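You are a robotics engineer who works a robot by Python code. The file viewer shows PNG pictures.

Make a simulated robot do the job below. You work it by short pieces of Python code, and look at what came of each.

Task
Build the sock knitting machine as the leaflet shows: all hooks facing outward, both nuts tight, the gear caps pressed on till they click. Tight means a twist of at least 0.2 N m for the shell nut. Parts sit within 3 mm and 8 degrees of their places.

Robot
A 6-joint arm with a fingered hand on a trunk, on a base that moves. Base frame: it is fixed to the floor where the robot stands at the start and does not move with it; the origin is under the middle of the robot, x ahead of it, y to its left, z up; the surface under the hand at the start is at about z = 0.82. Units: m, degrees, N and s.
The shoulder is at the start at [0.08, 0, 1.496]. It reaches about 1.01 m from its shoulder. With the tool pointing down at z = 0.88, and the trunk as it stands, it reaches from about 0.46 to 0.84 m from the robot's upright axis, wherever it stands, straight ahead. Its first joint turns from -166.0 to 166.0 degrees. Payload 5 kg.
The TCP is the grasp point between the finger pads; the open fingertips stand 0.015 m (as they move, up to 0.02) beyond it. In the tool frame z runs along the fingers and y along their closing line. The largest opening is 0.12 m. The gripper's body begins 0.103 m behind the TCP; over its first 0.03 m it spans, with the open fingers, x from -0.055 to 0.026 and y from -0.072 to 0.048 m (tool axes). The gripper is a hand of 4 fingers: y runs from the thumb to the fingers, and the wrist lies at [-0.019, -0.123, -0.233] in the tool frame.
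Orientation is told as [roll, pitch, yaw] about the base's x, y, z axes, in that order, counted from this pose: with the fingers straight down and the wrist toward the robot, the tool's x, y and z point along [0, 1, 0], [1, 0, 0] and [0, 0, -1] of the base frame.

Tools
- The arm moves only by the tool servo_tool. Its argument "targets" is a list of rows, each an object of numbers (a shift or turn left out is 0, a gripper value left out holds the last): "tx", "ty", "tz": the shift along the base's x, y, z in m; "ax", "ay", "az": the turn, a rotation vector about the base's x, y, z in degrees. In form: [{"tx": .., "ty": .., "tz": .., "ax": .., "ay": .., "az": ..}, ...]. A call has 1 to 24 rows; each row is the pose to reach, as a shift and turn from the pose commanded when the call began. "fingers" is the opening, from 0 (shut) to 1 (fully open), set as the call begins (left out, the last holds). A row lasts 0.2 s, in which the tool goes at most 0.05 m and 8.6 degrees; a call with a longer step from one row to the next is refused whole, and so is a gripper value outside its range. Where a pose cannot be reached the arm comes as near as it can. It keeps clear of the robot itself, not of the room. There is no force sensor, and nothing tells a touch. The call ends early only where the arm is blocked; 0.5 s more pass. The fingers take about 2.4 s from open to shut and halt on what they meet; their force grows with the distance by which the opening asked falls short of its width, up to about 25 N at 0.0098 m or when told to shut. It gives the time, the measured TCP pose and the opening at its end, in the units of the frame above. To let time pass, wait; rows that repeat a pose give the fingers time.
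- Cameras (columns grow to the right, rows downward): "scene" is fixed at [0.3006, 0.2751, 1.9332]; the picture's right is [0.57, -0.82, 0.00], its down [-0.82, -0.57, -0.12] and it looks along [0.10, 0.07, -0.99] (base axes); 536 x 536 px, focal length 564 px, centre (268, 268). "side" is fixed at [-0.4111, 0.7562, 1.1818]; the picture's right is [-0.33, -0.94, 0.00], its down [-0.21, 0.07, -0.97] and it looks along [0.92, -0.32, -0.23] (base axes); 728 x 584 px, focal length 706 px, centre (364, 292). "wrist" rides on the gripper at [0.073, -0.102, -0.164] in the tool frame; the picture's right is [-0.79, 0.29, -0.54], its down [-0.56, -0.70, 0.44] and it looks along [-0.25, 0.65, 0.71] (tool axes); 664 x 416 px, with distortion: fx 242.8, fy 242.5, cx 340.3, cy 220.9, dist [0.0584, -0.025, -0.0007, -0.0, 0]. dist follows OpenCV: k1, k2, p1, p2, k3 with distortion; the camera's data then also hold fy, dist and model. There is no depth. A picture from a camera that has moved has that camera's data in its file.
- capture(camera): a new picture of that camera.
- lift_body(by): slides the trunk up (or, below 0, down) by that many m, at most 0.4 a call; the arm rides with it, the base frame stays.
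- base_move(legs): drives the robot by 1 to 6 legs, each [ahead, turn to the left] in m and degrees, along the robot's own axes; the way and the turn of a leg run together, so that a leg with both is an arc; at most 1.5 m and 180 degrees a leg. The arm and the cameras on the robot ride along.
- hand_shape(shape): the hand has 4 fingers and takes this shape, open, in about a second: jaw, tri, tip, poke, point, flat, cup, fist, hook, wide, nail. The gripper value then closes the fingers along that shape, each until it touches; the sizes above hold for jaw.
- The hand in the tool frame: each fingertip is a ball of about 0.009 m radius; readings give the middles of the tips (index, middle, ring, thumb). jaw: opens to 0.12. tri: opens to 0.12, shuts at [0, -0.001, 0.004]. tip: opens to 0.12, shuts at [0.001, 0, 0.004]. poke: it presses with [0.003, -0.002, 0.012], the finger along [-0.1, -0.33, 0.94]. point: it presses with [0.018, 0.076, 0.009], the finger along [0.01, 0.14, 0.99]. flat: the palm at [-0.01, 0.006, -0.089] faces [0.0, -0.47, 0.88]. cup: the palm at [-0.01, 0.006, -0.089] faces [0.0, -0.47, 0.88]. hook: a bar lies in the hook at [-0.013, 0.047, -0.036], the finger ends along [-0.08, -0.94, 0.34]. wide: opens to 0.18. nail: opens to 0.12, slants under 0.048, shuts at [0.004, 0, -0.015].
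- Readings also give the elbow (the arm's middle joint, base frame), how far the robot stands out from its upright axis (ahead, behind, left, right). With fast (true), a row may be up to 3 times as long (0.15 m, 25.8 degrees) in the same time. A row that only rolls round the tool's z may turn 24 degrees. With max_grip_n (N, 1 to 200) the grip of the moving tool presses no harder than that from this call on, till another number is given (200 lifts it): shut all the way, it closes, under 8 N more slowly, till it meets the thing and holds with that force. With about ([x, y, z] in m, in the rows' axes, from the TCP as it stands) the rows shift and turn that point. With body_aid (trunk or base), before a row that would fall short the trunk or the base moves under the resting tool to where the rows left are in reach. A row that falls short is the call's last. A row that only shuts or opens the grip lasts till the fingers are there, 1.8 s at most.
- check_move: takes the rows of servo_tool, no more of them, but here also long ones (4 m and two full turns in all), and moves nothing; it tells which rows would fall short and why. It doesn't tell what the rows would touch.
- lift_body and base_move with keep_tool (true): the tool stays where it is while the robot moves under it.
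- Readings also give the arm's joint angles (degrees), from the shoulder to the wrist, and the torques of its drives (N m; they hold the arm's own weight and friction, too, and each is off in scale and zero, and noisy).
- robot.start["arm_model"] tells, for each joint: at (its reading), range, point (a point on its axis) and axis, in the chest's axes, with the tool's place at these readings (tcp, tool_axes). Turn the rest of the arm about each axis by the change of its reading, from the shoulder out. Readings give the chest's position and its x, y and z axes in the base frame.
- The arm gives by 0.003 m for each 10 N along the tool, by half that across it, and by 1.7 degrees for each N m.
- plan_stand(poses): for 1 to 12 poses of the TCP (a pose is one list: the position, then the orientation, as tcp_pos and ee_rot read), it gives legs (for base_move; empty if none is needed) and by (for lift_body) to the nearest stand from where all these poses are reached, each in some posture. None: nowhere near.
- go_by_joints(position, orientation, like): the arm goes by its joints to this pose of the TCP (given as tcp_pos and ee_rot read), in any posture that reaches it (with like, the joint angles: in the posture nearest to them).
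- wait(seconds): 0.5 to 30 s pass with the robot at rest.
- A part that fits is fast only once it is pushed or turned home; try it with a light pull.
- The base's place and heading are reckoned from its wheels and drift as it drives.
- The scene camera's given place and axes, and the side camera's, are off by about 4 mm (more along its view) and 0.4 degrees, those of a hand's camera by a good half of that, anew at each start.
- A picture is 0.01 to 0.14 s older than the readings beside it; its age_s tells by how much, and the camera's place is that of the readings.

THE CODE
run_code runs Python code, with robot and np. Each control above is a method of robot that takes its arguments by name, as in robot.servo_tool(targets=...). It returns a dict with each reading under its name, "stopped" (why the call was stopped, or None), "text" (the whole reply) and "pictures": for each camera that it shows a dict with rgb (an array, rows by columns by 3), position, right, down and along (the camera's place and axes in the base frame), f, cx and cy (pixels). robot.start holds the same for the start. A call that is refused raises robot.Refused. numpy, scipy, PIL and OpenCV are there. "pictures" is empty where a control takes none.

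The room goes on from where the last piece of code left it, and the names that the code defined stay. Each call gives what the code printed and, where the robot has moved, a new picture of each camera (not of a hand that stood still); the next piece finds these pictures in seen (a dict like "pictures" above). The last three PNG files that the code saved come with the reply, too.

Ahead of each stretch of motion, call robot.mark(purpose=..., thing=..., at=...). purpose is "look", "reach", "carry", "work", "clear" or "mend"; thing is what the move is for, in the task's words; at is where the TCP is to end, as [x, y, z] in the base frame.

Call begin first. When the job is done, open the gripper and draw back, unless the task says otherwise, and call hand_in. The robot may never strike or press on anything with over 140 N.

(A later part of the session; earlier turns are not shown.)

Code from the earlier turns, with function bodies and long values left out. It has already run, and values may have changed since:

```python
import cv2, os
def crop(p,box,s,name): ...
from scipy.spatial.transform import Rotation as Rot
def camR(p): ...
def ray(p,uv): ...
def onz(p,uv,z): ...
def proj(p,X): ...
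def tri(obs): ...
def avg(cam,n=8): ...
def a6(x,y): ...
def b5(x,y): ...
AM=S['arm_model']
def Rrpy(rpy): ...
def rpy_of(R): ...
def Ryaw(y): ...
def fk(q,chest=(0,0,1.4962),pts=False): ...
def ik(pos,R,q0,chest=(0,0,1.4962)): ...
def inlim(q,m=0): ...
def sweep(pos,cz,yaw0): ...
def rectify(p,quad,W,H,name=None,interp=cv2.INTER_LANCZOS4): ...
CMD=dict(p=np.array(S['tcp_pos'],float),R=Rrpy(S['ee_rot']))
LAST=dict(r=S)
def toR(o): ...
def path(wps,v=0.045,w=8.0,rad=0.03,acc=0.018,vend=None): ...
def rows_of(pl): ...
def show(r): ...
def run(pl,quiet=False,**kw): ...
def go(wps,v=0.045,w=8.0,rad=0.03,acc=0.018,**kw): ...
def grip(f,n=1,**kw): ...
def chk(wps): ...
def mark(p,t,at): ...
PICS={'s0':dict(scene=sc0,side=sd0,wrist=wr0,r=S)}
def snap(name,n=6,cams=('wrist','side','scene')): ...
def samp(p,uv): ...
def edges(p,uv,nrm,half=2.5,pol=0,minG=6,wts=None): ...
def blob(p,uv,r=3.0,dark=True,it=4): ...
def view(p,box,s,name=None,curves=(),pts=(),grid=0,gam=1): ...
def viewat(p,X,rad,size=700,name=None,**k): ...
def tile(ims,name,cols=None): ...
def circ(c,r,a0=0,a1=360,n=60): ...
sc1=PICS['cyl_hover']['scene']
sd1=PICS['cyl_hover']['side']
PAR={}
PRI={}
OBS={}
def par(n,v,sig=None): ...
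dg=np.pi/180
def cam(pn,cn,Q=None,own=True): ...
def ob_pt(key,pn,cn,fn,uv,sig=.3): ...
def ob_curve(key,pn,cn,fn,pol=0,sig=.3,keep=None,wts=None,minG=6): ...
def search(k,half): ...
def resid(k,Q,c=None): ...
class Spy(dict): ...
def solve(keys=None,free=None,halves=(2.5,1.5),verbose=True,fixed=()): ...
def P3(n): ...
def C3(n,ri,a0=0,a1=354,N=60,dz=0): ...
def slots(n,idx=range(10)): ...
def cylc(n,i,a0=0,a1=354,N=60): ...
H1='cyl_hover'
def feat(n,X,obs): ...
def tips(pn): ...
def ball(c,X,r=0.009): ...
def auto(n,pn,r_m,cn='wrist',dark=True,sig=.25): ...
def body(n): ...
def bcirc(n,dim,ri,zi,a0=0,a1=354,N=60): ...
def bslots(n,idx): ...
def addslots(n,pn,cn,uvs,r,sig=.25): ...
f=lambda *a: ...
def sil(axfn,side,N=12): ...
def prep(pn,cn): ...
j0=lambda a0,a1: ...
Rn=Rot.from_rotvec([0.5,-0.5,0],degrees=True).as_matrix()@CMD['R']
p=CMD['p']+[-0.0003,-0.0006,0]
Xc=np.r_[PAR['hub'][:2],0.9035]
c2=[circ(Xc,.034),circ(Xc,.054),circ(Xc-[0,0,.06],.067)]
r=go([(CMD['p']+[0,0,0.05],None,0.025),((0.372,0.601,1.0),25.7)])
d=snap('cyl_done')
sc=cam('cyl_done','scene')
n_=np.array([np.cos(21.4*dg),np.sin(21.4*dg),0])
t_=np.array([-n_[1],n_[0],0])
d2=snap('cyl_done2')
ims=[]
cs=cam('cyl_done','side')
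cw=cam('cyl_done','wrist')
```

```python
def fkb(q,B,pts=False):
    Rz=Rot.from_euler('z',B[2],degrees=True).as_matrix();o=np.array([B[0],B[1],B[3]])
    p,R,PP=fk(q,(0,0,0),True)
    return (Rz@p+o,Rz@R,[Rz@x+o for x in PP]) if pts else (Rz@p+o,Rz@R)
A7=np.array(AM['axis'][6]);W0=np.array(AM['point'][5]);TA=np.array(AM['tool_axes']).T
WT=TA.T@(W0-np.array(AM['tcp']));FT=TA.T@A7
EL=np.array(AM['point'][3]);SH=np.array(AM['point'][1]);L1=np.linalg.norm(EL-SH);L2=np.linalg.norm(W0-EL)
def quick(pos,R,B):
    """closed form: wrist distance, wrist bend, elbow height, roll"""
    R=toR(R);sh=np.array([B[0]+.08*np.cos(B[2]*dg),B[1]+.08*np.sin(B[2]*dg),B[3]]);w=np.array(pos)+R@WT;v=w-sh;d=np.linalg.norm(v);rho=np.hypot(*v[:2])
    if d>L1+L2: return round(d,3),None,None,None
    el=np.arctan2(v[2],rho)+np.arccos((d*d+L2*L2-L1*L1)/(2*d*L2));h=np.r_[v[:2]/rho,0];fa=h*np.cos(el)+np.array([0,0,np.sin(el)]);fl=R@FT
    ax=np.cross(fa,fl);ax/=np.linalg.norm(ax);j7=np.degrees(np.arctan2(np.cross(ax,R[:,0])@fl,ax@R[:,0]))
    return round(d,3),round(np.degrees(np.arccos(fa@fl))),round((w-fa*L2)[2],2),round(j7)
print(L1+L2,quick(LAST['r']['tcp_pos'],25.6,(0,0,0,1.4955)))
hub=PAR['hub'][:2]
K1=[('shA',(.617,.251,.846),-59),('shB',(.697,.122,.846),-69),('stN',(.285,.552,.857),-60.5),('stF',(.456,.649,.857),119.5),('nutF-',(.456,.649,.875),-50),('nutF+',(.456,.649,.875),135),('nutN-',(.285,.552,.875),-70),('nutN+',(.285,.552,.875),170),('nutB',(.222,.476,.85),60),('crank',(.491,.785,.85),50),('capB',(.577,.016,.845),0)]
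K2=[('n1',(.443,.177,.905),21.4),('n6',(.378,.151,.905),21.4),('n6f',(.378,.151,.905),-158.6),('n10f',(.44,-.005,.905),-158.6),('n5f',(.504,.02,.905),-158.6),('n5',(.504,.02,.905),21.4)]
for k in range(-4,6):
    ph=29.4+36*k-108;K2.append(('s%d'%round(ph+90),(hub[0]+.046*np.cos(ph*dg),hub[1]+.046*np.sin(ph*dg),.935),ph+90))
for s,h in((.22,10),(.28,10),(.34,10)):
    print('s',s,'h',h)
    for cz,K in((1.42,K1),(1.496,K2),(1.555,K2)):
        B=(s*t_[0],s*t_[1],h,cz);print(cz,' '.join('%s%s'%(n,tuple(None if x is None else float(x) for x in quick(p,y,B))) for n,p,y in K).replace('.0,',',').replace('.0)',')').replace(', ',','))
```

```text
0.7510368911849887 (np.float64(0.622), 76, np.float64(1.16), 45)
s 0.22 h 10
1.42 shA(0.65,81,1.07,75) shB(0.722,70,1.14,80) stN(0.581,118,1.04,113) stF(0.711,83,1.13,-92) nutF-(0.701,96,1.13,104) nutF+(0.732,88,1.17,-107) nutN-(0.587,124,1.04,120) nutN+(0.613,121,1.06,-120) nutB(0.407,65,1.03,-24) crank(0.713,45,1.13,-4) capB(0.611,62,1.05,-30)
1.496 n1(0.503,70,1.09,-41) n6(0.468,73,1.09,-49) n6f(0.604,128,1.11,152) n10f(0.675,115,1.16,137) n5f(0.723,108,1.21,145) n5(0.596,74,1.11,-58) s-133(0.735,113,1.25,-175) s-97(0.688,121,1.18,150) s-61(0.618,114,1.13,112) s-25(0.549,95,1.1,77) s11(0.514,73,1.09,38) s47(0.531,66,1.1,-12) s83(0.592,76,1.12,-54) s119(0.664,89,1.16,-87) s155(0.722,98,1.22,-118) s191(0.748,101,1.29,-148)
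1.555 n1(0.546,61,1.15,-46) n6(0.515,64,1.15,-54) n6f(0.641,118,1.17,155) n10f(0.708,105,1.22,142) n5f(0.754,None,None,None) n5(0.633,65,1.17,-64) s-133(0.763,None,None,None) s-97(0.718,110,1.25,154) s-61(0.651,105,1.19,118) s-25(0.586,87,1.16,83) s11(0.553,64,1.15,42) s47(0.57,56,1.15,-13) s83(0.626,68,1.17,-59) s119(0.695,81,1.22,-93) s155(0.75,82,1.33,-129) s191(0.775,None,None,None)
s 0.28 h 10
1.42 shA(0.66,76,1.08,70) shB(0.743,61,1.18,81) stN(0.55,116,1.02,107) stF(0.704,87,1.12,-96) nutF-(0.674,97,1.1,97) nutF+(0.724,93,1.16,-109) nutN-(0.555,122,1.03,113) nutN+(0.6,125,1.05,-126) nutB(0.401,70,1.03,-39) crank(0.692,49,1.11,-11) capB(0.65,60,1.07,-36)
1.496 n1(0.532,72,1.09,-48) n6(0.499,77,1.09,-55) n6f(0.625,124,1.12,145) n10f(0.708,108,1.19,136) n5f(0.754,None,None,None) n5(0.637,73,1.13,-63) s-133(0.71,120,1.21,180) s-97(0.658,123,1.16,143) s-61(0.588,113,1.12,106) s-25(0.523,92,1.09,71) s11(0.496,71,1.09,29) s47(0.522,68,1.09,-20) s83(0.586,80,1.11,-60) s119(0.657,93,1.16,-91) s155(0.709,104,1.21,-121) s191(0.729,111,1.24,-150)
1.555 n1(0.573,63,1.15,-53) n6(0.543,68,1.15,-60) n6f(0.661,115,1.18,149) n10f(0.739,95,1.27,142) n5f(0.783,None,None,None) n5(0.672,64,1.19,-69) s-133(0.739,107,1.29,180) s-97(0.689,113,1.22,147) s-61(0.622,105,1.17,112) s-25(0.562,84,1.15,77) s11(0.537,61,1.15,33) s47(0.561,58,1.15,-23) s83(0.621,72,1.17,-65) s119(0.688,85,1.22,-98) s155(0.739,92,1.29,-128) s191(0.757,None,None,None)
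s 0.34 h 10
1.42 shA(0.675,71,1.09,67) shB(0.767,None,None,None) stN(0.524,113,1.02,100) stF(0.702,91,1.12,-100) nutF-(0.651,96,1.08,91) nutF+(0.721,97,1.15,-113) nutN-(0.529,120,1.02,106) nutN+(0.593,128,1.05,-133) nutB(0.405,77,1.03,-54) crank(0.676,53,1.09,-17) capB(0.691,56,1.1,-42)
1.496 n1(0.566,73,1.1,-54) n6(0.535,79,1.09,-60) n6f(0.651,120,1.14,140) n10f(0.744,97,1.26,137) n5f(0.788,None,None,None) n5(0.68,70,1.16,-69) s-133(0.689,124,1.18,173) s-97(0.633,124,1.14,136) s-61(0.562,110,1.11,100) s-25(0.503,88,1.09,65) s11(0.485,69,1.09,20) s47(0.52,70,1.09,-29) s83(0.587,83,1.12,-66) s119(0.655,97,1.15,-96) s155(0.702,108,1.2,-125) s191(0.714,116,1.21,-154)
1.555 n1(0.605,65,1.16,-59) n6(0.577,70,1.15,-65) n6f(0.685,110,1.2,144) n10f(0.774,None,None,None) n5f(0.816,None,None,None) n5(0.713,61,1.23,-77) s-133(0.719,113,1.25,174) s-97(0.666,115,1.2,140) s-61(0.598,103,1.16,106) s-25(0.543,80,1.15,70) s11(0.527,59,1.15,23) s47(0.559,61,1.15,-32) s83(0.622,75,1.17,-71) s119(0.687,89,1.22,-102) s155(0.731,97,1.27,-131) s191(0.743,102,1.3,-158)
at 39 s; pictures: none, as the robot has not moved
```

```python
def tab(B,K): print(np.round(B,3),' '.join('%s%s'%(n,tuple(None if x is None else float(x) for x in quick(p,y,B)[:2])) for n,p,y in K).replace('.0,',',').replace('.0)',')').replace(', ',','))
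for s,h in((.16,20),(.2,20),(.2,0),(.24,0),(.24,-15)):
    print('s',s,'h',h)
    for cz in(1.42,1.45,1.48): tab((s*t_[0],s*t_[1],h,cz),K1)
    for cz in(1.5,1.55): tab((s*t_[0],s*t_[1],h,cz),K2)
print(robot.plan_stand(poses=[list(p)+[0,0,y] for n,p,y in K1[:4]+K1[-3:]])['text'])
```

```text
s 0.16 h 20
[-0.058  0.149 20.     1.42 ] shA(0.645,84) shB(0.708,74) stN(0.608,118) stF(0.719,79) nutF-(0.724,94) nutF+(0.741,84) nutN-(0.613,124) nutN+(0.625,117) nutB(0.416,64) crank(0.731,40) capB(0.584,63)
[-0.058  0.149 20.     1.45 ] shA(0.661,80) shB(0.723,70) stN(0.624,114) stF(0.733,74) nutF-(0.737,88) nutF+(0.754,None) nutN-(0.628,119) nutN+(0.641,113) nutB(0.441,59) crank(0.745,31) capB(0.602,59)
[-0.058  0.149 20.     1.48 ] shA(0.679,76) shB(0.739,63) stN(0.642,110) stF(0.748,66) nutF-(0.752,None) nutF+(0.768,None) nutN-(0.645,115) nutN+(0.657,109) nutB(0.466,54) crank(0.76,None) capB(0.621,54)
[-0.058  0.149 20.     1.5  ] n1(0.486,67) n6(0.451,69) n6f(0.593,129) n10f(0.653,119) n5f(0.702,114) n5(0.569,73) s-133(0.758,None) s-97(0.714,116) s-61(0.645,113) s-25(0.574,96) s11(0.533,74) s47(0.544,64) s83(0.601,72) s119(0.674,85) s155(0.735,93) s191(0.766,None)
[-0.058  0.149 20.     1.55 ] n1(0.525,59) n6(0.492,61) n6f(0.625,121) n10f(0.682,111) n5f(0.729,103) n5(0.602,66) s-133(0.781,None) s-97(0.738,105) s-61(0.672,106) s-25(0.605,89) s11(0.565,67) s47(0.576,56) s83(0.63,65) s119(0.7,78) s155(0.759,None) s191(0.789,None)
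s 0.2 h 20
[-0.073  0.186 20.     1.42 ] shA(0.648,81) shB(0.719,70) stN(0.584,118) stF(0.711,83) nutF-(0.703,96) nutF+(0.732,88) nutN-(0.589,124) nutN+(0.613,120) nutB(0.407,65) crank(0.714,45) capB(0.607,63)
[-0.073  0.186 20.     1.45 ] shA(0.664,77) shB(0.734,65) stN(0.601,114) stF(0.725,78) nutF-(0.717,91) nutF+(0.745,81) nutN-(0.605,120) nutN+(0.629,116) nutB(0.432,60) crank(0.729,38) capB(0.624,58)
[-0.073  0.186 20.     1.48 ] shA(0.682,73) shB(0.749,56) stN(0.62,110) stF(0.741,71) nutF-(0.732,86) nutF+(0.76,None) nutN-(0.623,115) nutN+(0.646,112) nutB(0.458,55) crank(0.744,29) capB(0.643,53)
[-0.073  0.186 20.     1.5  ] n1(0.502,69) n6(0.468,72) n6f(0.604,128) n10f(0.673,115) n5f(0.721,109) n5(0.594,73) s-133(0.739,112) s-97(0.692,120) s-61(0.622,113) s-25(0.554,95) s11(0.517,73) s47(0.534,65) s83(0.593,75) s119(0.666,88) s155(0.724,97) s191(0.75,98)
[-0.073  0.186 20.     1.55 ] n1(0.539,61) n6(0.508,65) n6f(0.635,119) n10f(0.701,107) n5f(0.747,95) n5(0.625,66) s-133(0.762,None) s-97(0.717,110) s-61(0.65,106) s-25(0.585,88) s11(0.551,65) s47(0.566,57) s83(0.623,68) s119(0.692,81) s155(0.748,85) s191(0.774,None)
s 0.2 h 0
[-0.073  0.186  0.     1.42 ] shA(0.65,83) shB(0.716,73) stN(0.603,118) stF(0.721,79) nutF-(0.721,94) nutF+(0.742,83) nutN-(0.608,123) nutN+(0.626,118) nutB(0.416,64) crank(0.729,41) capB(0.594,63)
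[-0.073  0.186  0.     1.45 ] shA(0.666,79) shB(0.731,67) stN(0.62,113) stF(0.735,74) nutF-(0.734,88) nutF+(0.756,None) nutN-(0.624,119) nutN+(0.641,114) nutB(0.44,59) crank(0.744,32) capB(0.612,58)
[-0.073  0.186  0.     1.48 ] shA(0.684,74) shB(0.746,60) stN(0.638,109) stF(0.75,65) nutF-(0.749,80) nutF+(0.77,None) nutN-(0.641,115) nutN+(0.658,109) nutB(0.466,54) crank(0.759,None) capB(0.63,53)
[-0.073  0.186  0.     1.5  ] n1(0.494,67) n6(0.458,70) n6f(0.6,129) n10f(0.663,118) n5f(0.712,111) n5(0.579,73) s-133(0.756,None) s-97(0.71,117) s-61(0.641,113) s-25(0.571,95) s11(0.531,73) s47(0.544,64) s83(0.603,73) s119(0.676,86) s155(0.736,93) s191(0.765,None)
[-0.073  0.186  0.     1.55 ] n1(0.532,60) n6(0.499,62) n6f(0.632,120) n10f(0.691,109) n5f(0.739,100) n5(0.612,66) s-133(0.779,None) s-97(0.735,106) s-61(0.668,105) s-25(0.601,89) s11(0.564,66) s47(0.576,56) s83(0.631,66) s119(0.702,78) s155(0.76,None) s191(0.788,None)
s 0.24 h 0
[-0.088  0.223  0.     1.42 ] shA(0.654,80) shB(0.727,68) stN(0.58,117) stF(0.714,83) nutF-(0.701,96) nutF+(0.735,88) nutN-(0.585,123) nutN+(0.615,121) nutB(0.408,66) crank(0.714,45) capB(0.618,62)
[-0.088  0.223  0.     1.45 ] shA(0.67,76) shB(0.742,62) stN(0.598,113) stF(0.728,78) nutF-(0.715,91) nutF+(0.748,80) nutN-(0.602,119) nutN+(0.63,117) nutB(0.433,61) crank(0.728,38) capB(0.635,57)
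[-0.088  0.223  0.     1.48 ] shA(0.687,71) shB(0.757,None) stN(0.616,109) stF(0.743,71) nutF-(0.73,86) nutF+(0.762,None) nutN-(0.619,115) nutN+(0.647,112) nutB(0.459,56) crank(0.744,30) capB(0.653,52)
[-0.088  0.223  0.     1.5  ] n1(0.511,69) n6(0.476,73) n6f(0.612,127) n10f(0.683,114) n5f(0.731,106) n5(0.604,73) s-133(0.737,112) s-97(0.689,120) s-61(0.619,113) s-25(0.551,94) s11(0.517,72) s47(0.535,65) s83(0.596,76) s119(0.669,89) s155(0.725,98) s191(0.75,98)
[-0.088  0.223  0.     1.55 ] n1(0.547,62) n6(0.515,65) n6f(0.642,119) n10f(0.711,105) n5f(0.757,None) n5(0.636,66) s-133(0.761,None) s-97(0.714,111) s-61(0.647,106) s-25(0.583,87) s11(0.55,64) s47(0.568,57) s83(0.625,69) s119(0.695,82) s155(0.75,84) s191(0.774,None)
s 0.24 h -15
[ -0.088   0.223 -15.      1.42 ] shA(0.661,80) shB(0.73,68) stN(0.597,117) stF(0.725,80) nutF-(0.717,93) nutF+(0.747,82) nutN-(0.602,122) nutN+(0.628,119) nutB(0.416,66) crank(0.729,41) capB(0.612,62)
[ -0.088   0.223 -15.      1.45 ] shA(0.677,76) shB(0.745,62) stN(0.614,113) stF(0.74,74) nutF-(0.731,88) nutF+(0.76,None) nutN-(0.618,118) nutN+(0.643,115) nutB(0.441,61) crank(0.743,33) capB(0.63,57)
[ -0.088   0.223 -15.      1.48 ] shA(0.694,72) shB(0.76,None) stN(0.632,108) stF(0.755,None) nutF-(0.746,81) nutF+(0.774,None) nutN-(0.635,114) nutN+(0.66,110) nutB(0.466,56) crank(0.758,None) capB(0.648,52)
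[ -0.088   0.223 -15.      1.5  ] n1(0.509,68) n6(0.472,71) n6f(0.614,127) n10f(0.68,115) n5f(0.729,107) n5(0.597,72) s-133(0.753,None) s-97(0.706,117) s-61(0.635,112) s-25(0.566,94) s11(0.53,72) s47(0.547,65) s83(0.607,74) s119(0.68,87) s155(0.739,93) s191(0.765,None)
[ -0.088   0.223 -15.      1.55 ] n1(0.545,60) n6(0.512,63) n6f(0.645,119) n10f(0.708,106) n5f(0.755,None) n5(0.629,65) s-133(0.776,None) s-97(0.73,107) s-61(0.663,105) s-25(0.597,87) s11(0.563,65) s47(0.579,56) s83(0.636,67) s119(0.706,79) s155(0.762,None) s191(0.788,None)
legs: None
by: None
at 42 s; pictures: scene, wrist, side
```

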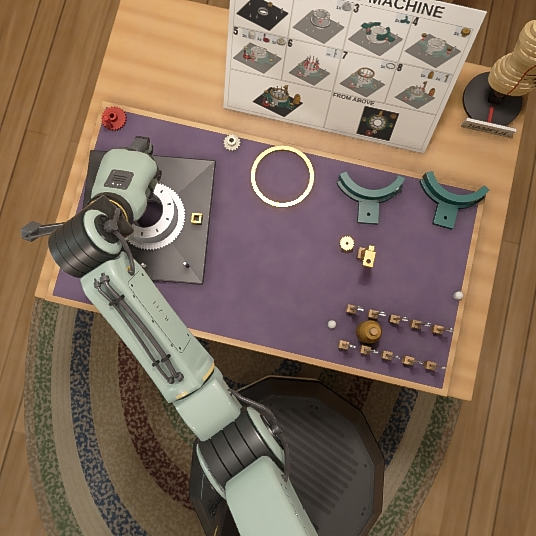

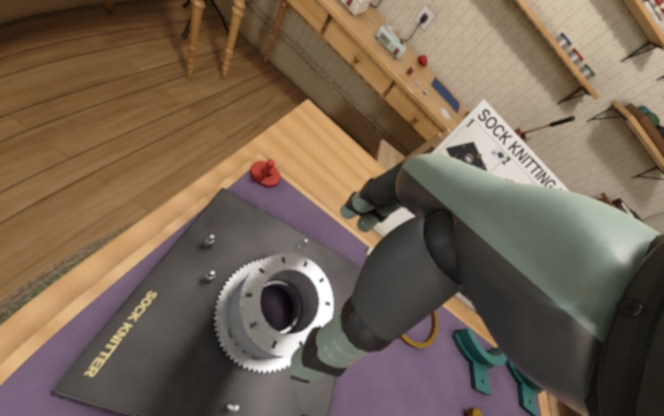

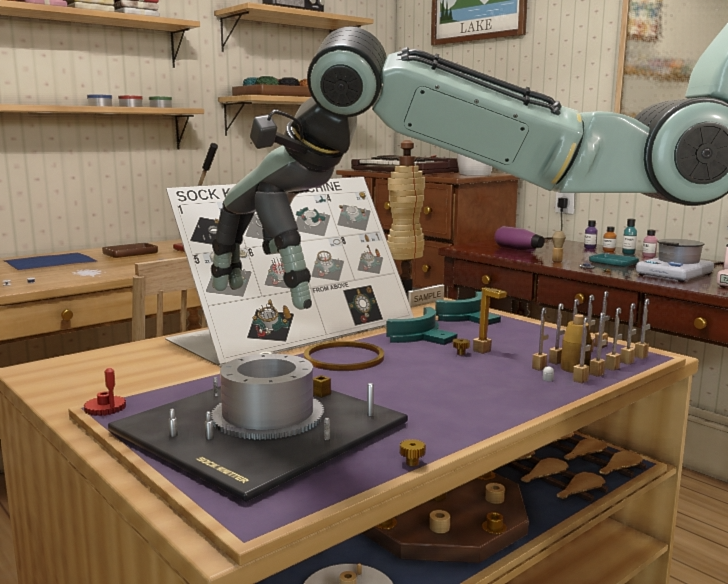

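```python
def snap(name,n=3,cams=('wrist','side','scene')):
    d={c:avg(c,n if c=='wrist' else 1) for c in cams}; d['r']=LAST['r']; d['cmd']=(CMD['p'].copy(),CMD['R'].copy()); PICS[name]=d; return d
# shell dims: D, tab half width, tab end, ri, ro, wall top above tab top, half angle, foot radius, tab thickness
par('shd',[0.098,0.019,0.017,0.058,0.070,0.02,55*dg,0.078,0.011],[.01,.01,.01,.01,.01,.01,.2,.01,.003])
def seg(a,b,N=12,m=.12): return np.array(a)+np.linspace(m,1-m,N)[:,None]*(np.array(b)-np.array(a))
def shell_L(Q,part,m=.12):
    D,hw,xe,ri,ro,h,al,rf,th=Q['shd'];xj=D-np.sqrt(rf*rf-hw*hw);A=al/dg
    e=lambda r,s,z=h:[D-r*np.cos(al),s*r*np.sin(al),z]
    return {'tabL':lambda:seg([-xe,hw,0],[xj,hw,0],m=m),'tabR':lambda:seg([-xe,-hw,0],[xj,-hw,0],m=m),'tabE':lambda:seg([-xe,-hw,0],[-xe,hw,0],m=m),
     'in':lambda:circ([D,0,h],ri,180-A*(1-m/2),180+A*(1-m/2),30),'out':lambda:circ([D,0,h],ro,180-A*(1-m/2),180+A*(1-m/2),30),
     'endL':lambda:seg(e(ri,1),e(ro,1),5,m*2),'endR':lambda:seg(e(ri,-1),e(ro,-1),5,m*2),'hole':lambda:np.zeros((1,3)),
     'botE':lambda:seg([-xe,-hw,-th],[-xe,hw,-th],m=m),'botL':lambda:seg([-xe,hw,-th],[xj,hw,-th],m=m),'botR':lambda:seg([-xe,-hw,-th],[xj,-hw,-th],m=m),
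     'footL':lambda:circ([D,0,0],rf,180-A*.85,180-17,12),'footR':lambda:circ([D,0,0],rf,180+17,180+A*.85,12),
     'corn':lambda:np.array([[-xe,hw,0],[-xe,-hw,0],e(ro,1),e(ri,1),e(ri,-1),e(ro,-1)])}[part]()
def shp(n,part):
    T=body(n);return lambda Q,c=None:T(Q,shell_L(Q,part))
def shcurves(n): return [body(n)(PAR,shell_L(PAR,p,0)) for p in('tabL','tabR','tabE','in','out','endL','endR','footL','footR','botE')]
par('SA',list(PAR['shA'])+[0,0,31*dg],[1,1,1,1e-4,1e-4,1]);par('SB',list(PAR['shB'])+[0,0,21*dg],[1,1,1,1e-4,1e-4,1])
for n,o in(('SA','shA'),('SB','shB')):
    for k in[k for k in OBS if k[0]==o]: OBS[k]['fn']=shp(n,'hole')
ob_pt('SAc','s0','scene',shp('SA','corn'),[a6(*x) for x in[(287,374),(409,380),(180,87),(216,70),(537,92),(570,110)]],.8)
ob_pt('SBc','s0','scene',shp('SB','corn'),[a6(*x) for x in[(740,378),(857,411),(698,76),(732,68),(1046,153),(1075,180)]],.8)
ob_pt('SAc',H1,'wrist',shp('SA','corn'),np.array([(298,617),(392,572),(25,472),(58,450),(358,380),(391,381)])/2.2,.8)
ob_pt('SBc',H1,'wrist',shp('SB','corn'),np.array([(563,474),(618,462),(447,347),(462,335),(616,331),(633,334)])/2.2,.8)
SD=solve(halves=(1.2,),verbose=0)
for n in('SA','SB'):
    for pn,cn in(('s0','scene'),(H1,'wrist'),('cyl_pre','wrist')):
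        for p in('in','out','endL','endR'): ob_curve(n+p,pn,cn,shp(n,p),sig=.4)
        for p in('tabL','tabR','tabE'): ob_curve(n+p,pn,cn,shp(n,p),sig=.4,wts=(0,1,0),pol={'tabL':-1,'tabR':1,'tabE':-1}[p]);OBS[(n+p,pn,cn)]['closed']=False
SD=solve(halves=(1.5,1.2),verbose=0)
for n in('SA','SB','shd'):print(n,PAR[n],SD[n])
print(PAR['SA'][5]/dg,PAR['SB'][5]/dg,{k:(round(float(np.sqrt(np.mean(resid(k,PAR)**2))),2),len(resid(k,PAR))) for k in OBS if k[0][:2]=='SA' and len(resid(k,PAR))})
tile([viewat(cam(pn,cn),body(n)(PAR,[.025,0,0]),.085,curves=shcurves(n)) for pn,cn,n in(('cyl_pre','wrist','SA'),('cyl_pre','wrist','SB'),('s0','side','SA'),('s0','scene','SA'))],'a.png',2)
```

```text
SA [0.6152 0.2515 0.8436 0.     0.     0.5302] [0.0017 0.0016 0.0025 0.0001 0.0001 0.0028]
SB [ 0.6948  0.1234  0.8436 -0.     -0.      0.3277] [0.0019 0.0018 0.0026 0.0001 0.0001 0.0033]
shd [0.0985 0.0199 0.0173 0.0554 0.0697 0.0241 1.1498 0.0777 0.011 ] [0.0005 0.0001 0.0001 0.0003 0.0003 0.0003 0.004  0.01   0.003 ]
30.38033902429899 18.775478700114135 {('SAc', 's0', 'scene'): (0.4, 12), ('SAc', 'cyl_hover', 'wrist'): (1.06, 12), ('SAin', 's0', 'scene'): (0.24, 30), ('SAout', 's0', 'scene'): (0.27, 30), ('SAendL', 's0', 'scene'): (0.12, 5), ('SAendR', 's0', 'scene'): (0.35, 3), ('SAtabL', 's0', 'scene'): (0.23, 12), ('SAtabR', 's0', 'scene'): (0.25, 12), ('SAtabE', 's0', 'scene'): (0.19, 12), ('SAin', 'cyl_hover', 'wrist'): (0.14, 30), ('SAout', 'cyl_hover', 'wrist'): (0.15, 30), ('SAendL', 'cyl_hover', 'wrist'): (0.22, 5), ('SAendR', 'cyl_hover', 'wrist'): (0.13, 5), ('SAtabL', 'cyl_hover', 'wrist'): (0.15, 12), ('SAtabR', 'cyl_hover', 'wrist'): (0.08, 12), ('SAtabE', 'cyl_hover', 'wrist'): (0.1, 12), ('SAin', 'cyl_pre', 'wrist'): (0.23, 25), ('SAout', 'cyl_pre', 'wrist'): (0.2, 24), ('SAendR',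 'cyl_pre', 'wrist'): (0.1, 5), ('SAtabL', 'cyl_pre', 'wrist'): (0.09, 12), ('SAtabR', 'cyl_pre', 'wrist'): (0.11, 12), ('SAtabE', 'cyl_pre', 'wrist'): (0.07, 12)}
at 42 s; pictures: a.png
```

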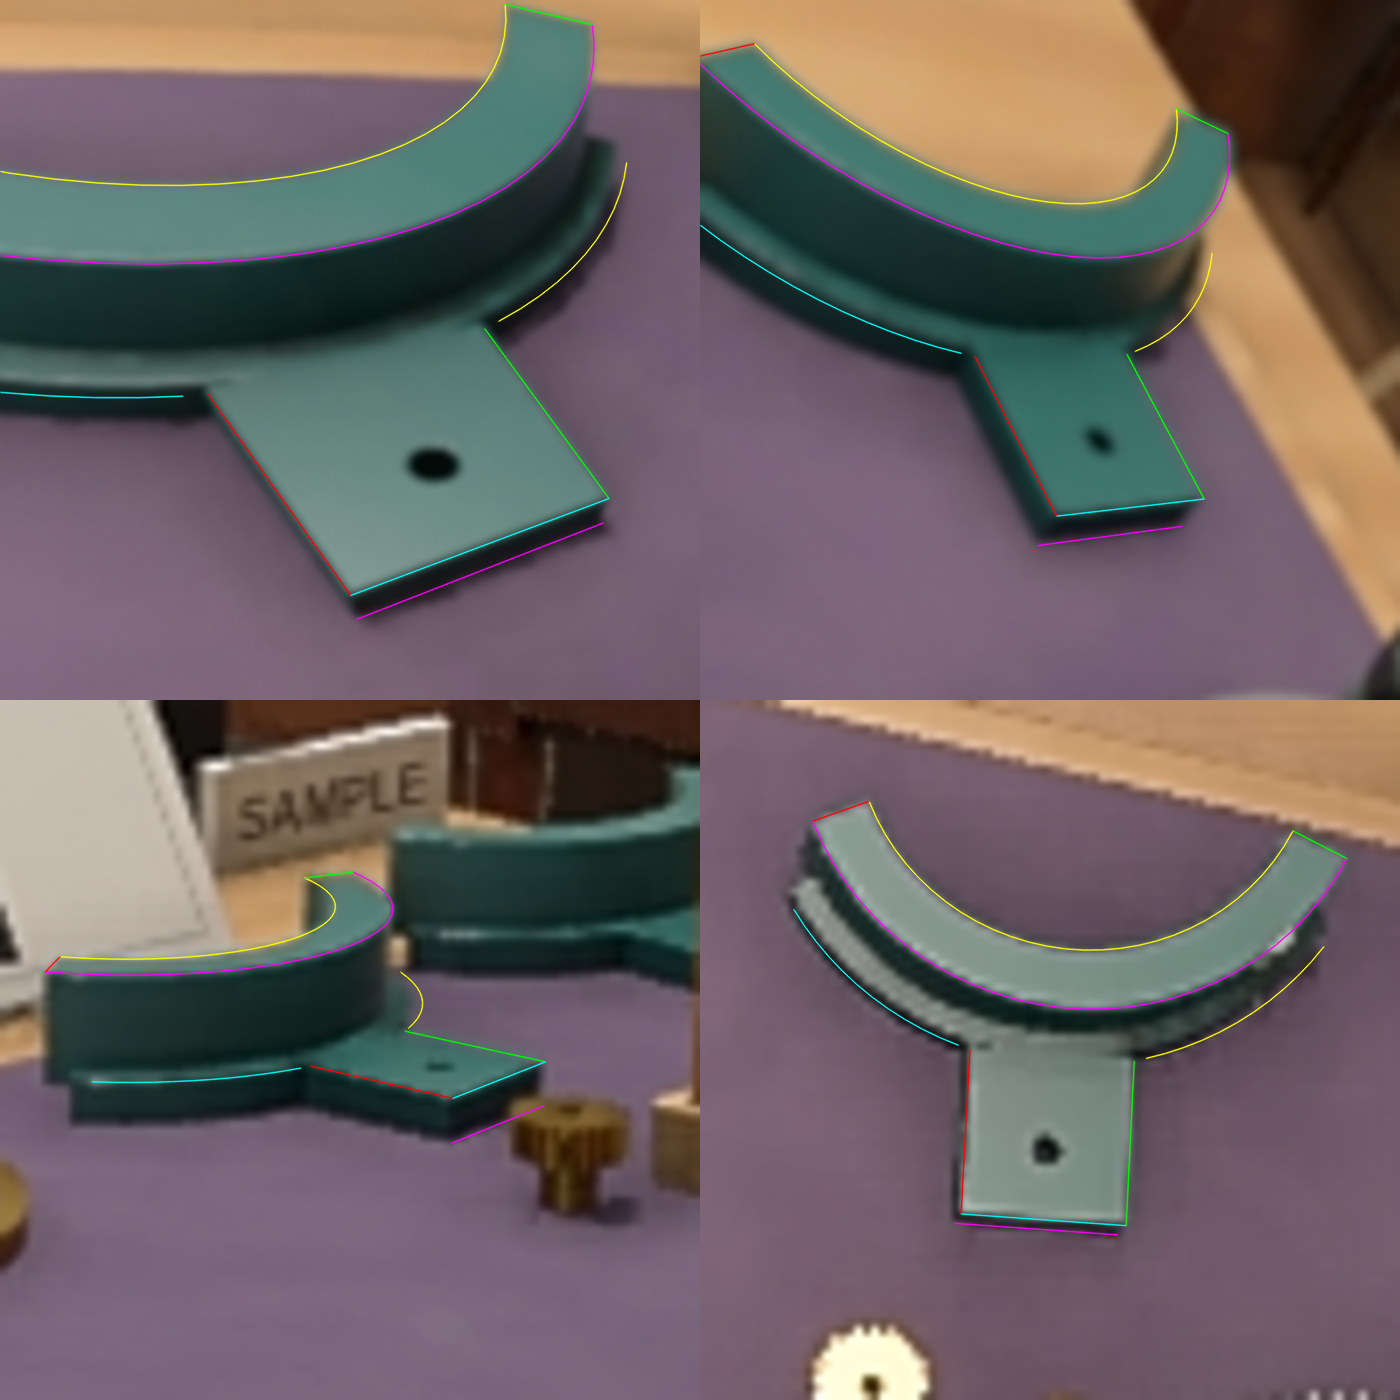

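```python
gA=body('SA')(PAR,[0.005,0,0]);yA=PAR['SA'][5]/dg-90
mark('reach','shell',(gA[0],gA[1],0.848))
r=go([((gA[0],gA[1],0.96),yA)],fingers=0.46);print(r['fingertips'])
d=snap('shA_hov0')
r=robot.base_move(legs=[[0,-68.6],[-0.2,0],[0,85]],keep_tool=True);LAST['r']=r;print(r['text'])
d=snap('shA_hov')
tile([view(PICS[k]['wrist'],(0,0,664,416),1.1) for k in('shA_hov0','shA_hov')],'a.png')
```

```text
t 46.3 tcp [0.6208, 0.2543, 0.9608] [0.0, 0.4, -59.6] err mm [1.2 0.3 0.8] deg [0.35 0.2  0.02] w 0.0549 stop None
   q [-37.2, 30.2, 0.0, 71.5, -37.7, -103.3, 88.3] tq [-0.72, 22.56, 0.92, 9.65, -1.45, 0.11, 0.11] chest [0.0004, 0.001, 1.4955]
[[0.0109, 0.0357, 0.0058], [-0.0098, 0.0368, 0.0037], [-0.0326, -0.0083, -0.0648], [0.0, -0.0376, 0.0032]]
time_s: 72.7
tcp_pos: [0.6142, 0.2602, 0.9604]
ee_rot: [0.1, -0.2, -59.0]
grip_width: 0.0549
shape: tri
fingertips: [[0.0109, 0.0357, 0.0058], [-0.0098, 0.0368, 0.0037], [-0.0326, -0.0083, -0.0648], [0.0, -0.0376, 0.0032]]
joint angles: [2.3, 26.5, 0.0, 77.3, -35.5, -91.6, 69.3]
joint torques: [-0.24, 22.37, 1.31, 10.19, -1.19, 0.57, 0.18]
elbow: [0.2066, 0.2674, 1.148]
trunk travel left (down, up): [-0.775, 0.065]
robot x, y, heading: [-0.0809, 0.1873, 17.5]
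stands out: [0.745, 0.296, 0.338, 0.338]
chest position: [-0.0789, 0.186, 1.4954]
chest axes: [[0.9541, 0.2996, -0.0001], [-0.2996, 0.9541, 0.0001], [0.0002, -0.0001, 1.0]]
at 73 s; pictures: scene, wrist, side, a.png
```

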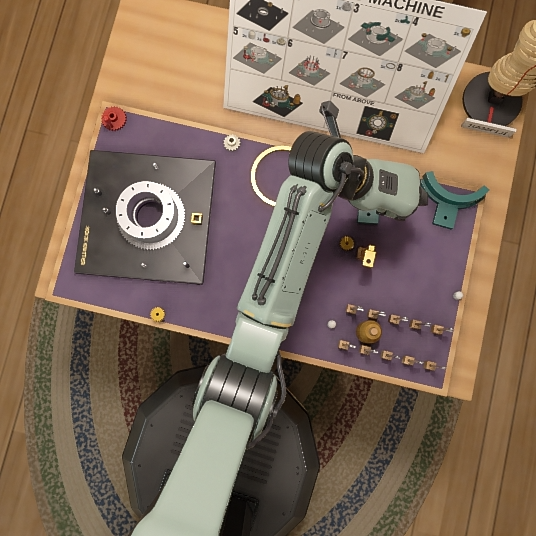

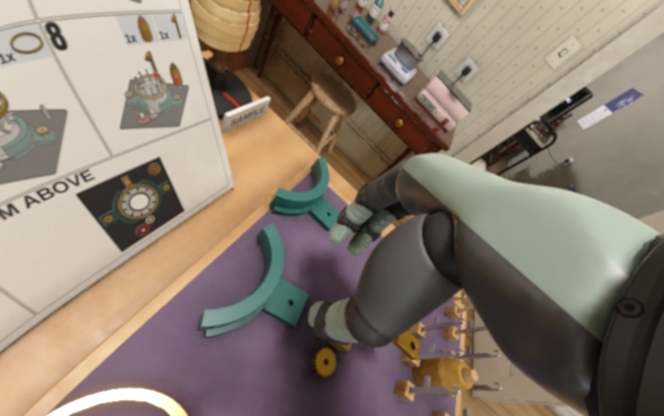

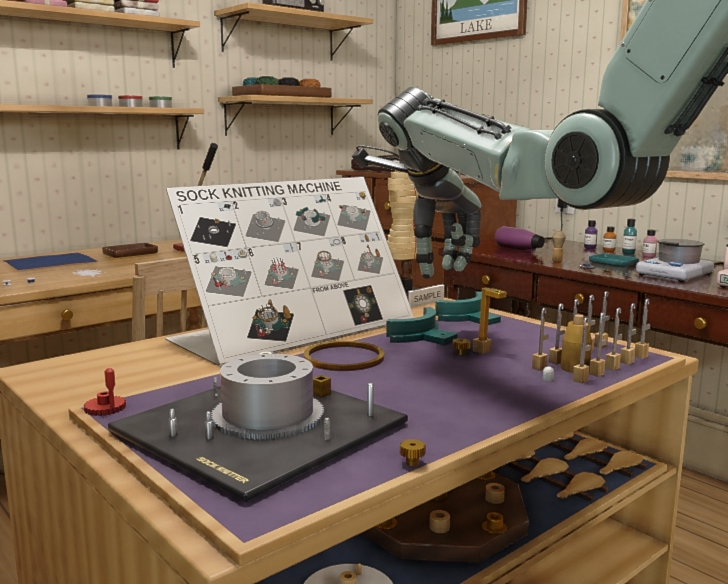

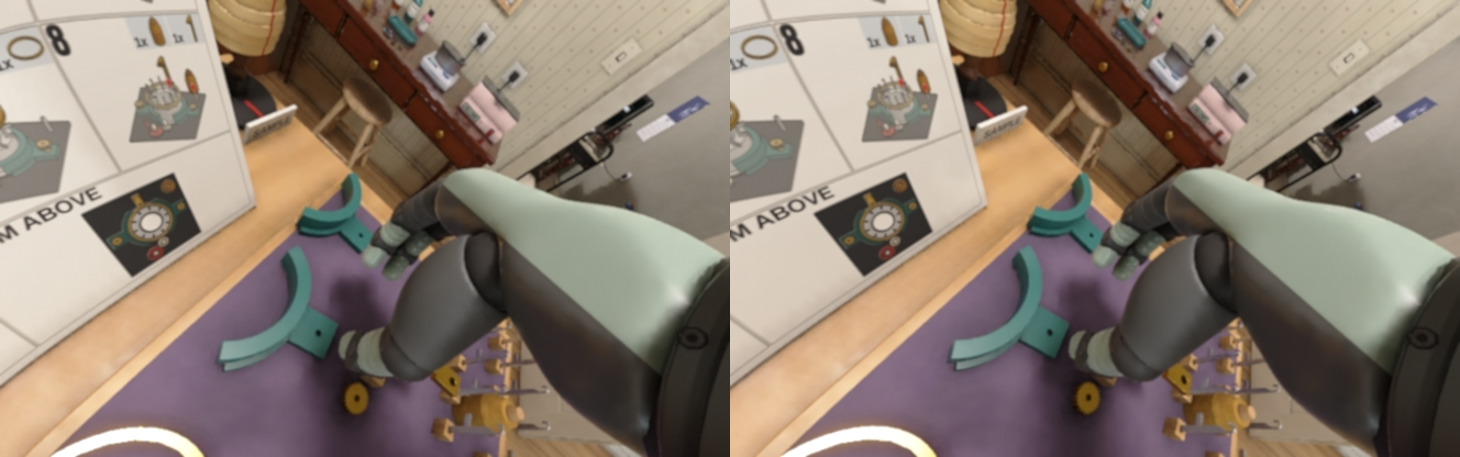

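```python
OLD=set(PICS)-{'shA_hov'}
r0=PICS['shA_hov0']['r'];r1=PICS['shA_hov']['r'];PIV=np.array([r0['tcp_pos'][0],r0['tcp_pos'][1],0])
dy=(r1['ee_rot'][2]-r0['ee_rot'][2])*dg;dxy=np.array(r1['tcp_pos'][:2])-r0['tcp_pos'][:2]
par('c_odo',[dxy[0],dxy[1],0,0,0,dy],[.01,.01,1e-4,1e-4,1e-4,.03])
def cam(pn,cn,Q=None,own=True):
    Q=PAR if Q is None else Q; p=PICS[pn][cn]; q=dict(p); R=camR(p); U,_,Vt=np.linalg.svd(R);R=U@Vt; o=np.array(p['position'],float)
    for k in ['c_'+cn]+(['w_'+pn] if cn=='wrist' and own and 'w_'+pn in Q else []):
        d=Q[k]; o=o+R.T@d[:3]; R=cv2.Rodrigues(d[3:])[0].T@R
    if cn!='wrist' or pn in OLD:
        d=Q['c_odo'];M=cv2.Rodrigues(d[3:])[0];o=M@(o-PIV)+PIV+d[:3];R=R@M.T
    q['position']=o;q['right'],q['down'],q['along']=R
    return q
M=cv2.Rodrigues(PAR['c_odo'][3:])[0]
for n in PAR:
    if n[:2] in('c_','w_') or n in('cyldim','cyldim2','shd'): continue
    for v in(PAR[n],PRI[n][0]):
        v[:3]=M@(v[:3]-PIV)+PIV+PAR['c_odo'][:3]
        if n=='cyl0':v[3]+=dy
        if n in('cylH','SA','SB'):v[5]+=dy
print(PICS['shA_hov']['side']['position'],PICS['shA_hov']['scene']['position'])
def ob_shell(n,pn,cn,parts=('in','out','endL','endR','tabL','tabR','tabE'),hole=True,keep=None):
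    for p in parts:
        if p[:3]=='tab': ob_curve(n+p,pn,cn,shp(n,p),sig=.4,wts=(0,1,0),pol={'tabL':-1,'tabR':1,'tabE':-1}[p],keep=keep);OBS[(n+p,pn,cn)]['closed']=False
        else: ob_curve(n+p,pn,cn,shp(n,p),sig=.4,keep=keep)
    if hole:
        c=cam(pn,cn);X=PAR[n][:3];ob_pt(n+'hole',pn,cn,shp(n,'hole'),blob(c,proj(c,X),.004/np.dot(X-c['position'],c['along'])*c['f']+2.5),.25)
for pn in('shA_hov0','shA_hov'):
    ob_shell('SA',pn,'wrist');ob_shell('SB',pn,'wrist',('in','out','endL','endR'));print(auto('nutA',pn,.004),auto('masthole',pn,.005))
    ob_curve('ring_in',pn,'wrist',C3('ring',3),pol=1);ob_curve('ring_out',pn,'wrist',C3('ring',4),pol=-1)
# the seated cylinder
par('cyl1',list(PAR['hub'][:2])+[0.905,0,0,30*dg],[1,1,1,.002,.002,.1])
def allslots(n,pn,cn,idx,r,sig=.25):
    prep(pn,cn);c=cam(pn,cn);u=proj(c,bslots(n,idx)(PAR));v=np.array([blob(c,x,r) for x in u]);ob_pt(n+'slots',pn,cn,bslots(n,idx),v,sig);return np.round(v-u,1)
allslots('cyl1','shA_hov','scene',range(10),2.5,.3);print(allslots('cyl1','cyl_done','wrist',[0,1,2,3,4,7,8,9],4.5).T)
ob_curve('cyl1i','shA_hov','scene',bcirc('cyl1','cyldim',1,None),pol=1);ob_curve('cyl1o','shA_hov','scene',bcirc('cyl1','cyldim',2,None),pol=-1,minG=25)
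ob_curve('cyl1i','cyl_done','wrist',bcirc('cyl1','cyldim',1,None,-90,190),pol=1)
SD=solve(halves=(2.5,1.5,1.2),verbose=0)
def rep(*names):
    for n in names:
        if n[:2] in('c_','w_'):print(n,np.round(PAR[n][:3]*1e3,2),np.round(PAR[n][3:]/dg,2))
        else: print(n,PAR[n],np.round(SD[n]*1e3,1) if n in SD else '')
rep(*[n for n in PAR if n[:2] in('c_','w_')],'SA','SB','hub','cyl1','studN','studF')
def bad(th=1.5):print({' '.join(k):(round(float(np.sqrt(np.mean(resid(k,PAR)**2))),2),len(resid(k,PAR))) for k in OBS if len(resid(k,PAR)) and np.sqrt(np.mean(resid(k,PAR)**2))>th*OBS[k]['sig']})
bad()
```

```text
[-0.4111  0.7562  1.1818] [0.3006 0.2751 1.9332]
[-0.76  0.01] [-1.67  0.09]
[ 0.53 -3.53] [-1.18 -3.76]
[[-0.5 -0.4 -0.1 -0.7 -0.7 -5.6 -0.2 -0.4]
 [ 0.9  1.5  2.1  2.   2.5  5.4  1.7  1.5]]
c_scene [ 2.36 -0.81  1.93] [ 0.3  -0.09  0.15]
c_side [0.93 2.87 0.06] [ 0.    0.14 -0.17]
c_wrist [-0.28 -1.   -1.97] [-0.1  -0.09 -0.19]
w_cyl_hover [ 0.3   0.77 -0.44] [ 0.07  0.02 -0.08]
w_s0 [-0.26 -0.49  0.2 ] [ 0.03 -0.04  0.04]
w_cyl_pre [ 0.04 -0.51  0.16] [-0.08 -0.05 -0.  ]
w_cyl_grip [-0.25 -0.31  0.18] [-0.02  0.    0.04]
w_cyl_lift [-0.49  0.48  0.34] [-0.01 -0.05 -0.05]
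w_cyl_over [-0.11  0.66 -0.66] [-0.05  0.02 -0.02]
c_odo [-4.55  2.93 -0.  ] [0.   0.   0.55]
w_shA_hov0 [ 0.21 -0.12  0.09] [-0.02  0.04  0.02]
w_shA_hov [ 0.07 -0.05 -0.12] [ 0.03 -0.    0.02]
w_cyl_done [ 0.45 -0.58  0.11] [0.03 0.04 0.01]
SA [ 0.6104  0.2542  0.8442  0.     -0.      0.5392] [1.3 1.3 2.4 0.1 0.1 2.9]
SB [ 0.6916  0.1271  0.8436 -0.     -0.      0.3338] [1.6 1.5 2.4 0.1 0.1 3.2]
hub [0.3615 0.6011 0.8596 0.0283 0.032 ] [1.3 1.3 2.3 0.1 0.1]
cyl1 [ 0.3614  0.6002  0.9051  0.0005 -0.      0.5247] [1.3 1.3 2.5 1.9 1.9 3.8]
studN [0.2756 0.5512 0.8694] [1.3 1.4 2.3]
studF [0.4464 0.6501 0.87  ] [1.6 1.4 2.5]
{'cylHslots cyl_over wrist': (0.4, 8), 'cylHslots cyl_over scene': (0.75, 4), 'cylHsl cyl_over side': (0.49, 9), 'cylHj cyl_over wrist': (0.53, 5), 'SBendR cyl_pre wrist': (0.83, 4), 'SBendR shA_hov wrist': (0.6, 4), 'cyl1slots cyl_done wrist': (1.6, 16)}
at 73 s; pictures: none, as the robot has not moved
```

```python
allslots('cyl1','cyl_done','wrist',[0,1,2,3,4,8,9],4.5)
SD=solve(halves=(1.2,),verbose=0)
CMD['p']=np.array(r1['tcp_pos'],float);CMD['R']=Rrpy(r1['ee_rot'])
gA=body('SA')(PAR,[0.005,0,0]);yA=PAR['SA'][5]/dg-90;print(gA,yA)
mark('reach','shell',(gA[0],gA[1],0.849))
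r=go([((gA[0],gA[1],0.89),yA),((gA[0],gA[1],0.8495),yA,0.012)])
d=snap('shA_pre');pn='shA_pre'
cs=cam(pn,'side');cw=cam(pn,'wrist')
tile([viewat(cs,gA+[0,0,.02],.06,curves=[ball(cs,t) for t in tips(pn)]+shcurves('SA')),viewat(cw,gA,.06,curves=[ball(cw,t) for t in tips(pn)]+shcurves('SA'))],'a.png')
```

```text
[0.6147 0.2567 0.8441] -59.10875836744401
t 74.5 tcp [0.6144, 0.2565, 0.8483] [0.1, -0.2, -59.0] err mm [-0.3 -0.2 -1.2] deg [-0.12 -0.19  0.11] w 0.0549 stop None
   q [2.6, 27.2, 0.0, 57.5, -36.7, -75.9, 80.3] tq [-0.52, 22.99, 1.45, 9.78, -1.41, 0.3, 0.26] chest [-0.079, 0.1861, 1.4954]
at 74 s; pictures: scene, wrist, side, a.png
```

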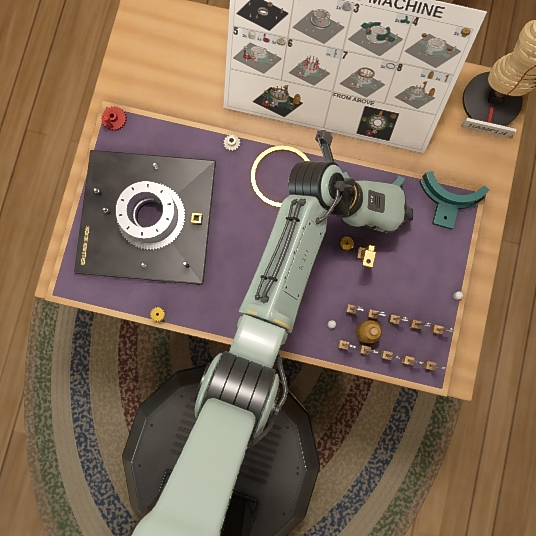

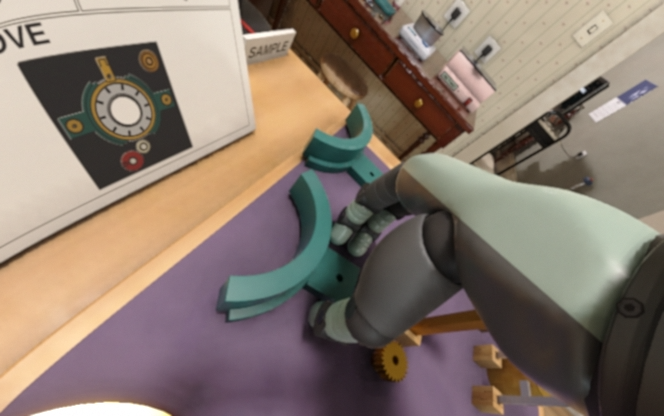

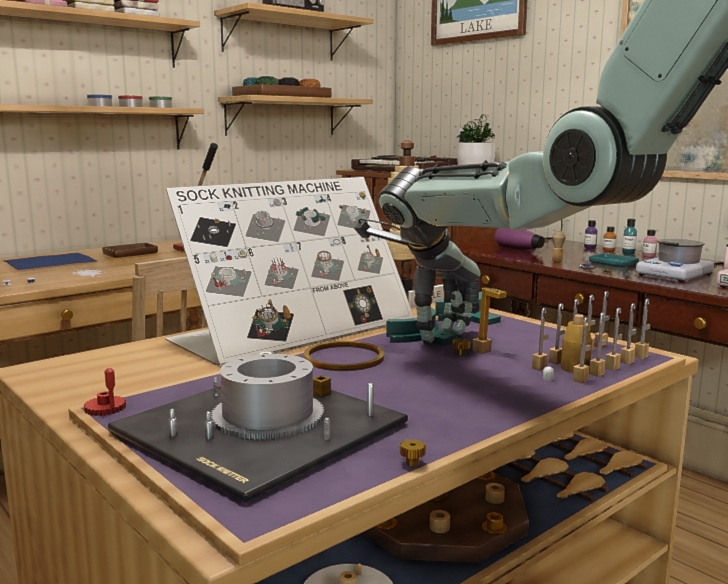

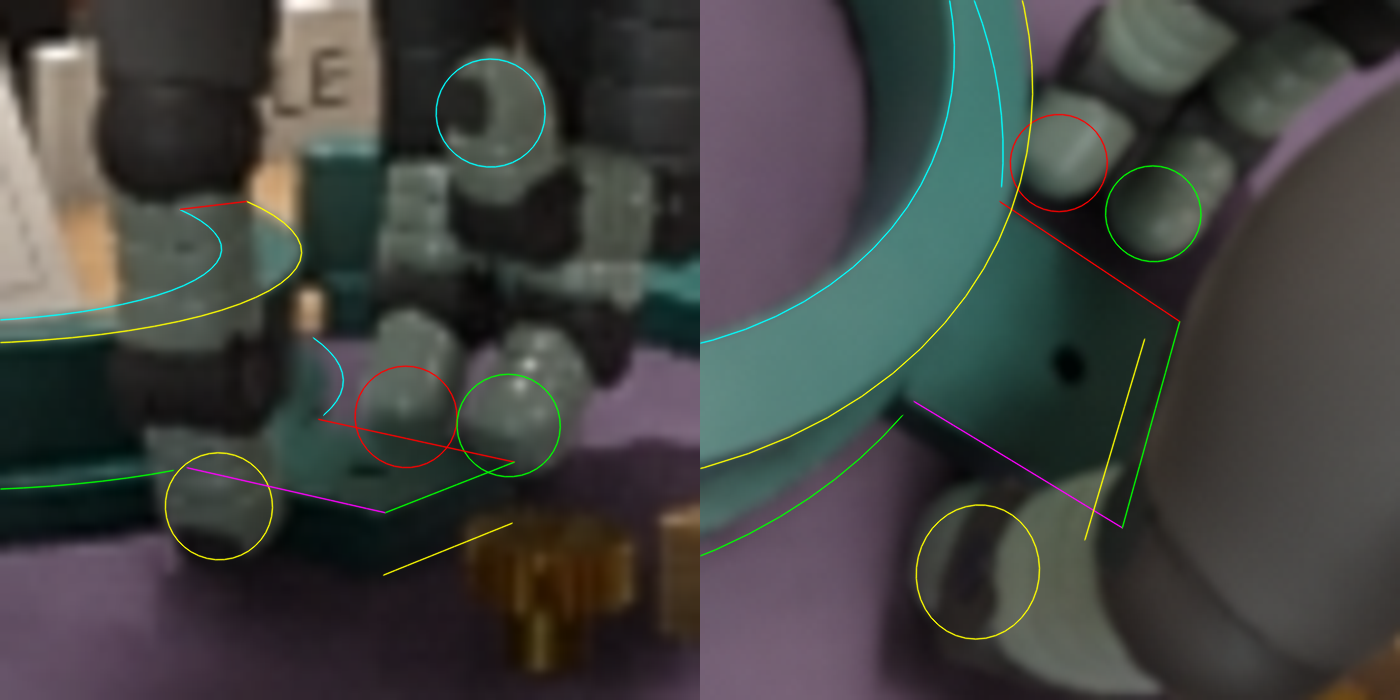

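```python
r=grip(0.2,max_grip_n=25);print(r['fingertips'])
mark('carry','shell',(0.28,0.553,0.86))
r=go([(CMD['p']+[0,0,0.03],None,0.012)]);print(r['fingertips'])
d=snap('shA_lift');pn='shA_lift'
dp=np.array(r['tcp_pos'])-PICS['shA_pre']['r']['tcp_pos']
cs=cam(pn,'side');cw=cam(pn,'wrist');c2=[c+dp for c in shcurves('SA')]
tile([viewat(cs,gA+dp+[.02,0.01,.02],.08,curves=c2),viewat(cw,gA+dp+[.02,.01,0],.08,curves=c2)],'a.png')
view(PICS['shA_pre']['wrist'],(15,35,200,195),6,'b.png')
```

```text
t 75.6 tcp [0.6155, 0.2574, 0.8493] [0.3, -0.1, -59.1] err mm [ 0.8  0.7 -0.2] deg [ 0.07 -0.31  0.01] w 0.0351 stop None
   q [2.6, 27.3, 0.0, 57.5, -36.7, -76.0, 80.4] tq [0.06, 21.4, 0.8, 10.41, -1.44, 0.28, 0.21] chest [-0.079, 0.1864, 1.4954]
[[0.0112, 0.0246, 0.0044], [-0.0116, 0.0244, 0.0046], [-0.033, -0.0083, -0.0674], [-0.0001, -0.0281, 0.0032]]
t 76.7 tcp [0.6167, 0.2556, 0.8781] [0.3, -0.2, -59.0] err mm [ 2.  -1.1 -1.4] deg [-0.02 -0.36  0.11] w 0.0222 stop None
   q [2.6, 26.5, 0.0, 63.6, -36.0, -80.2, 77.0] tq [-0.51, 22.62, 0.64, 9.82, -1.28, 0.29, 0.24] chest [-0.0788, 0.1861, 1.4954]
[[0.0114, 0.0192, 0.0048], [-0.0106, 0.02, 0.0041], [-0.0328, -0.0075, -0.0691], [0.0001, -0.0205, 0.0032]]
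at 77 s; pictures: scene, wrist, side, a.png, b.png
```

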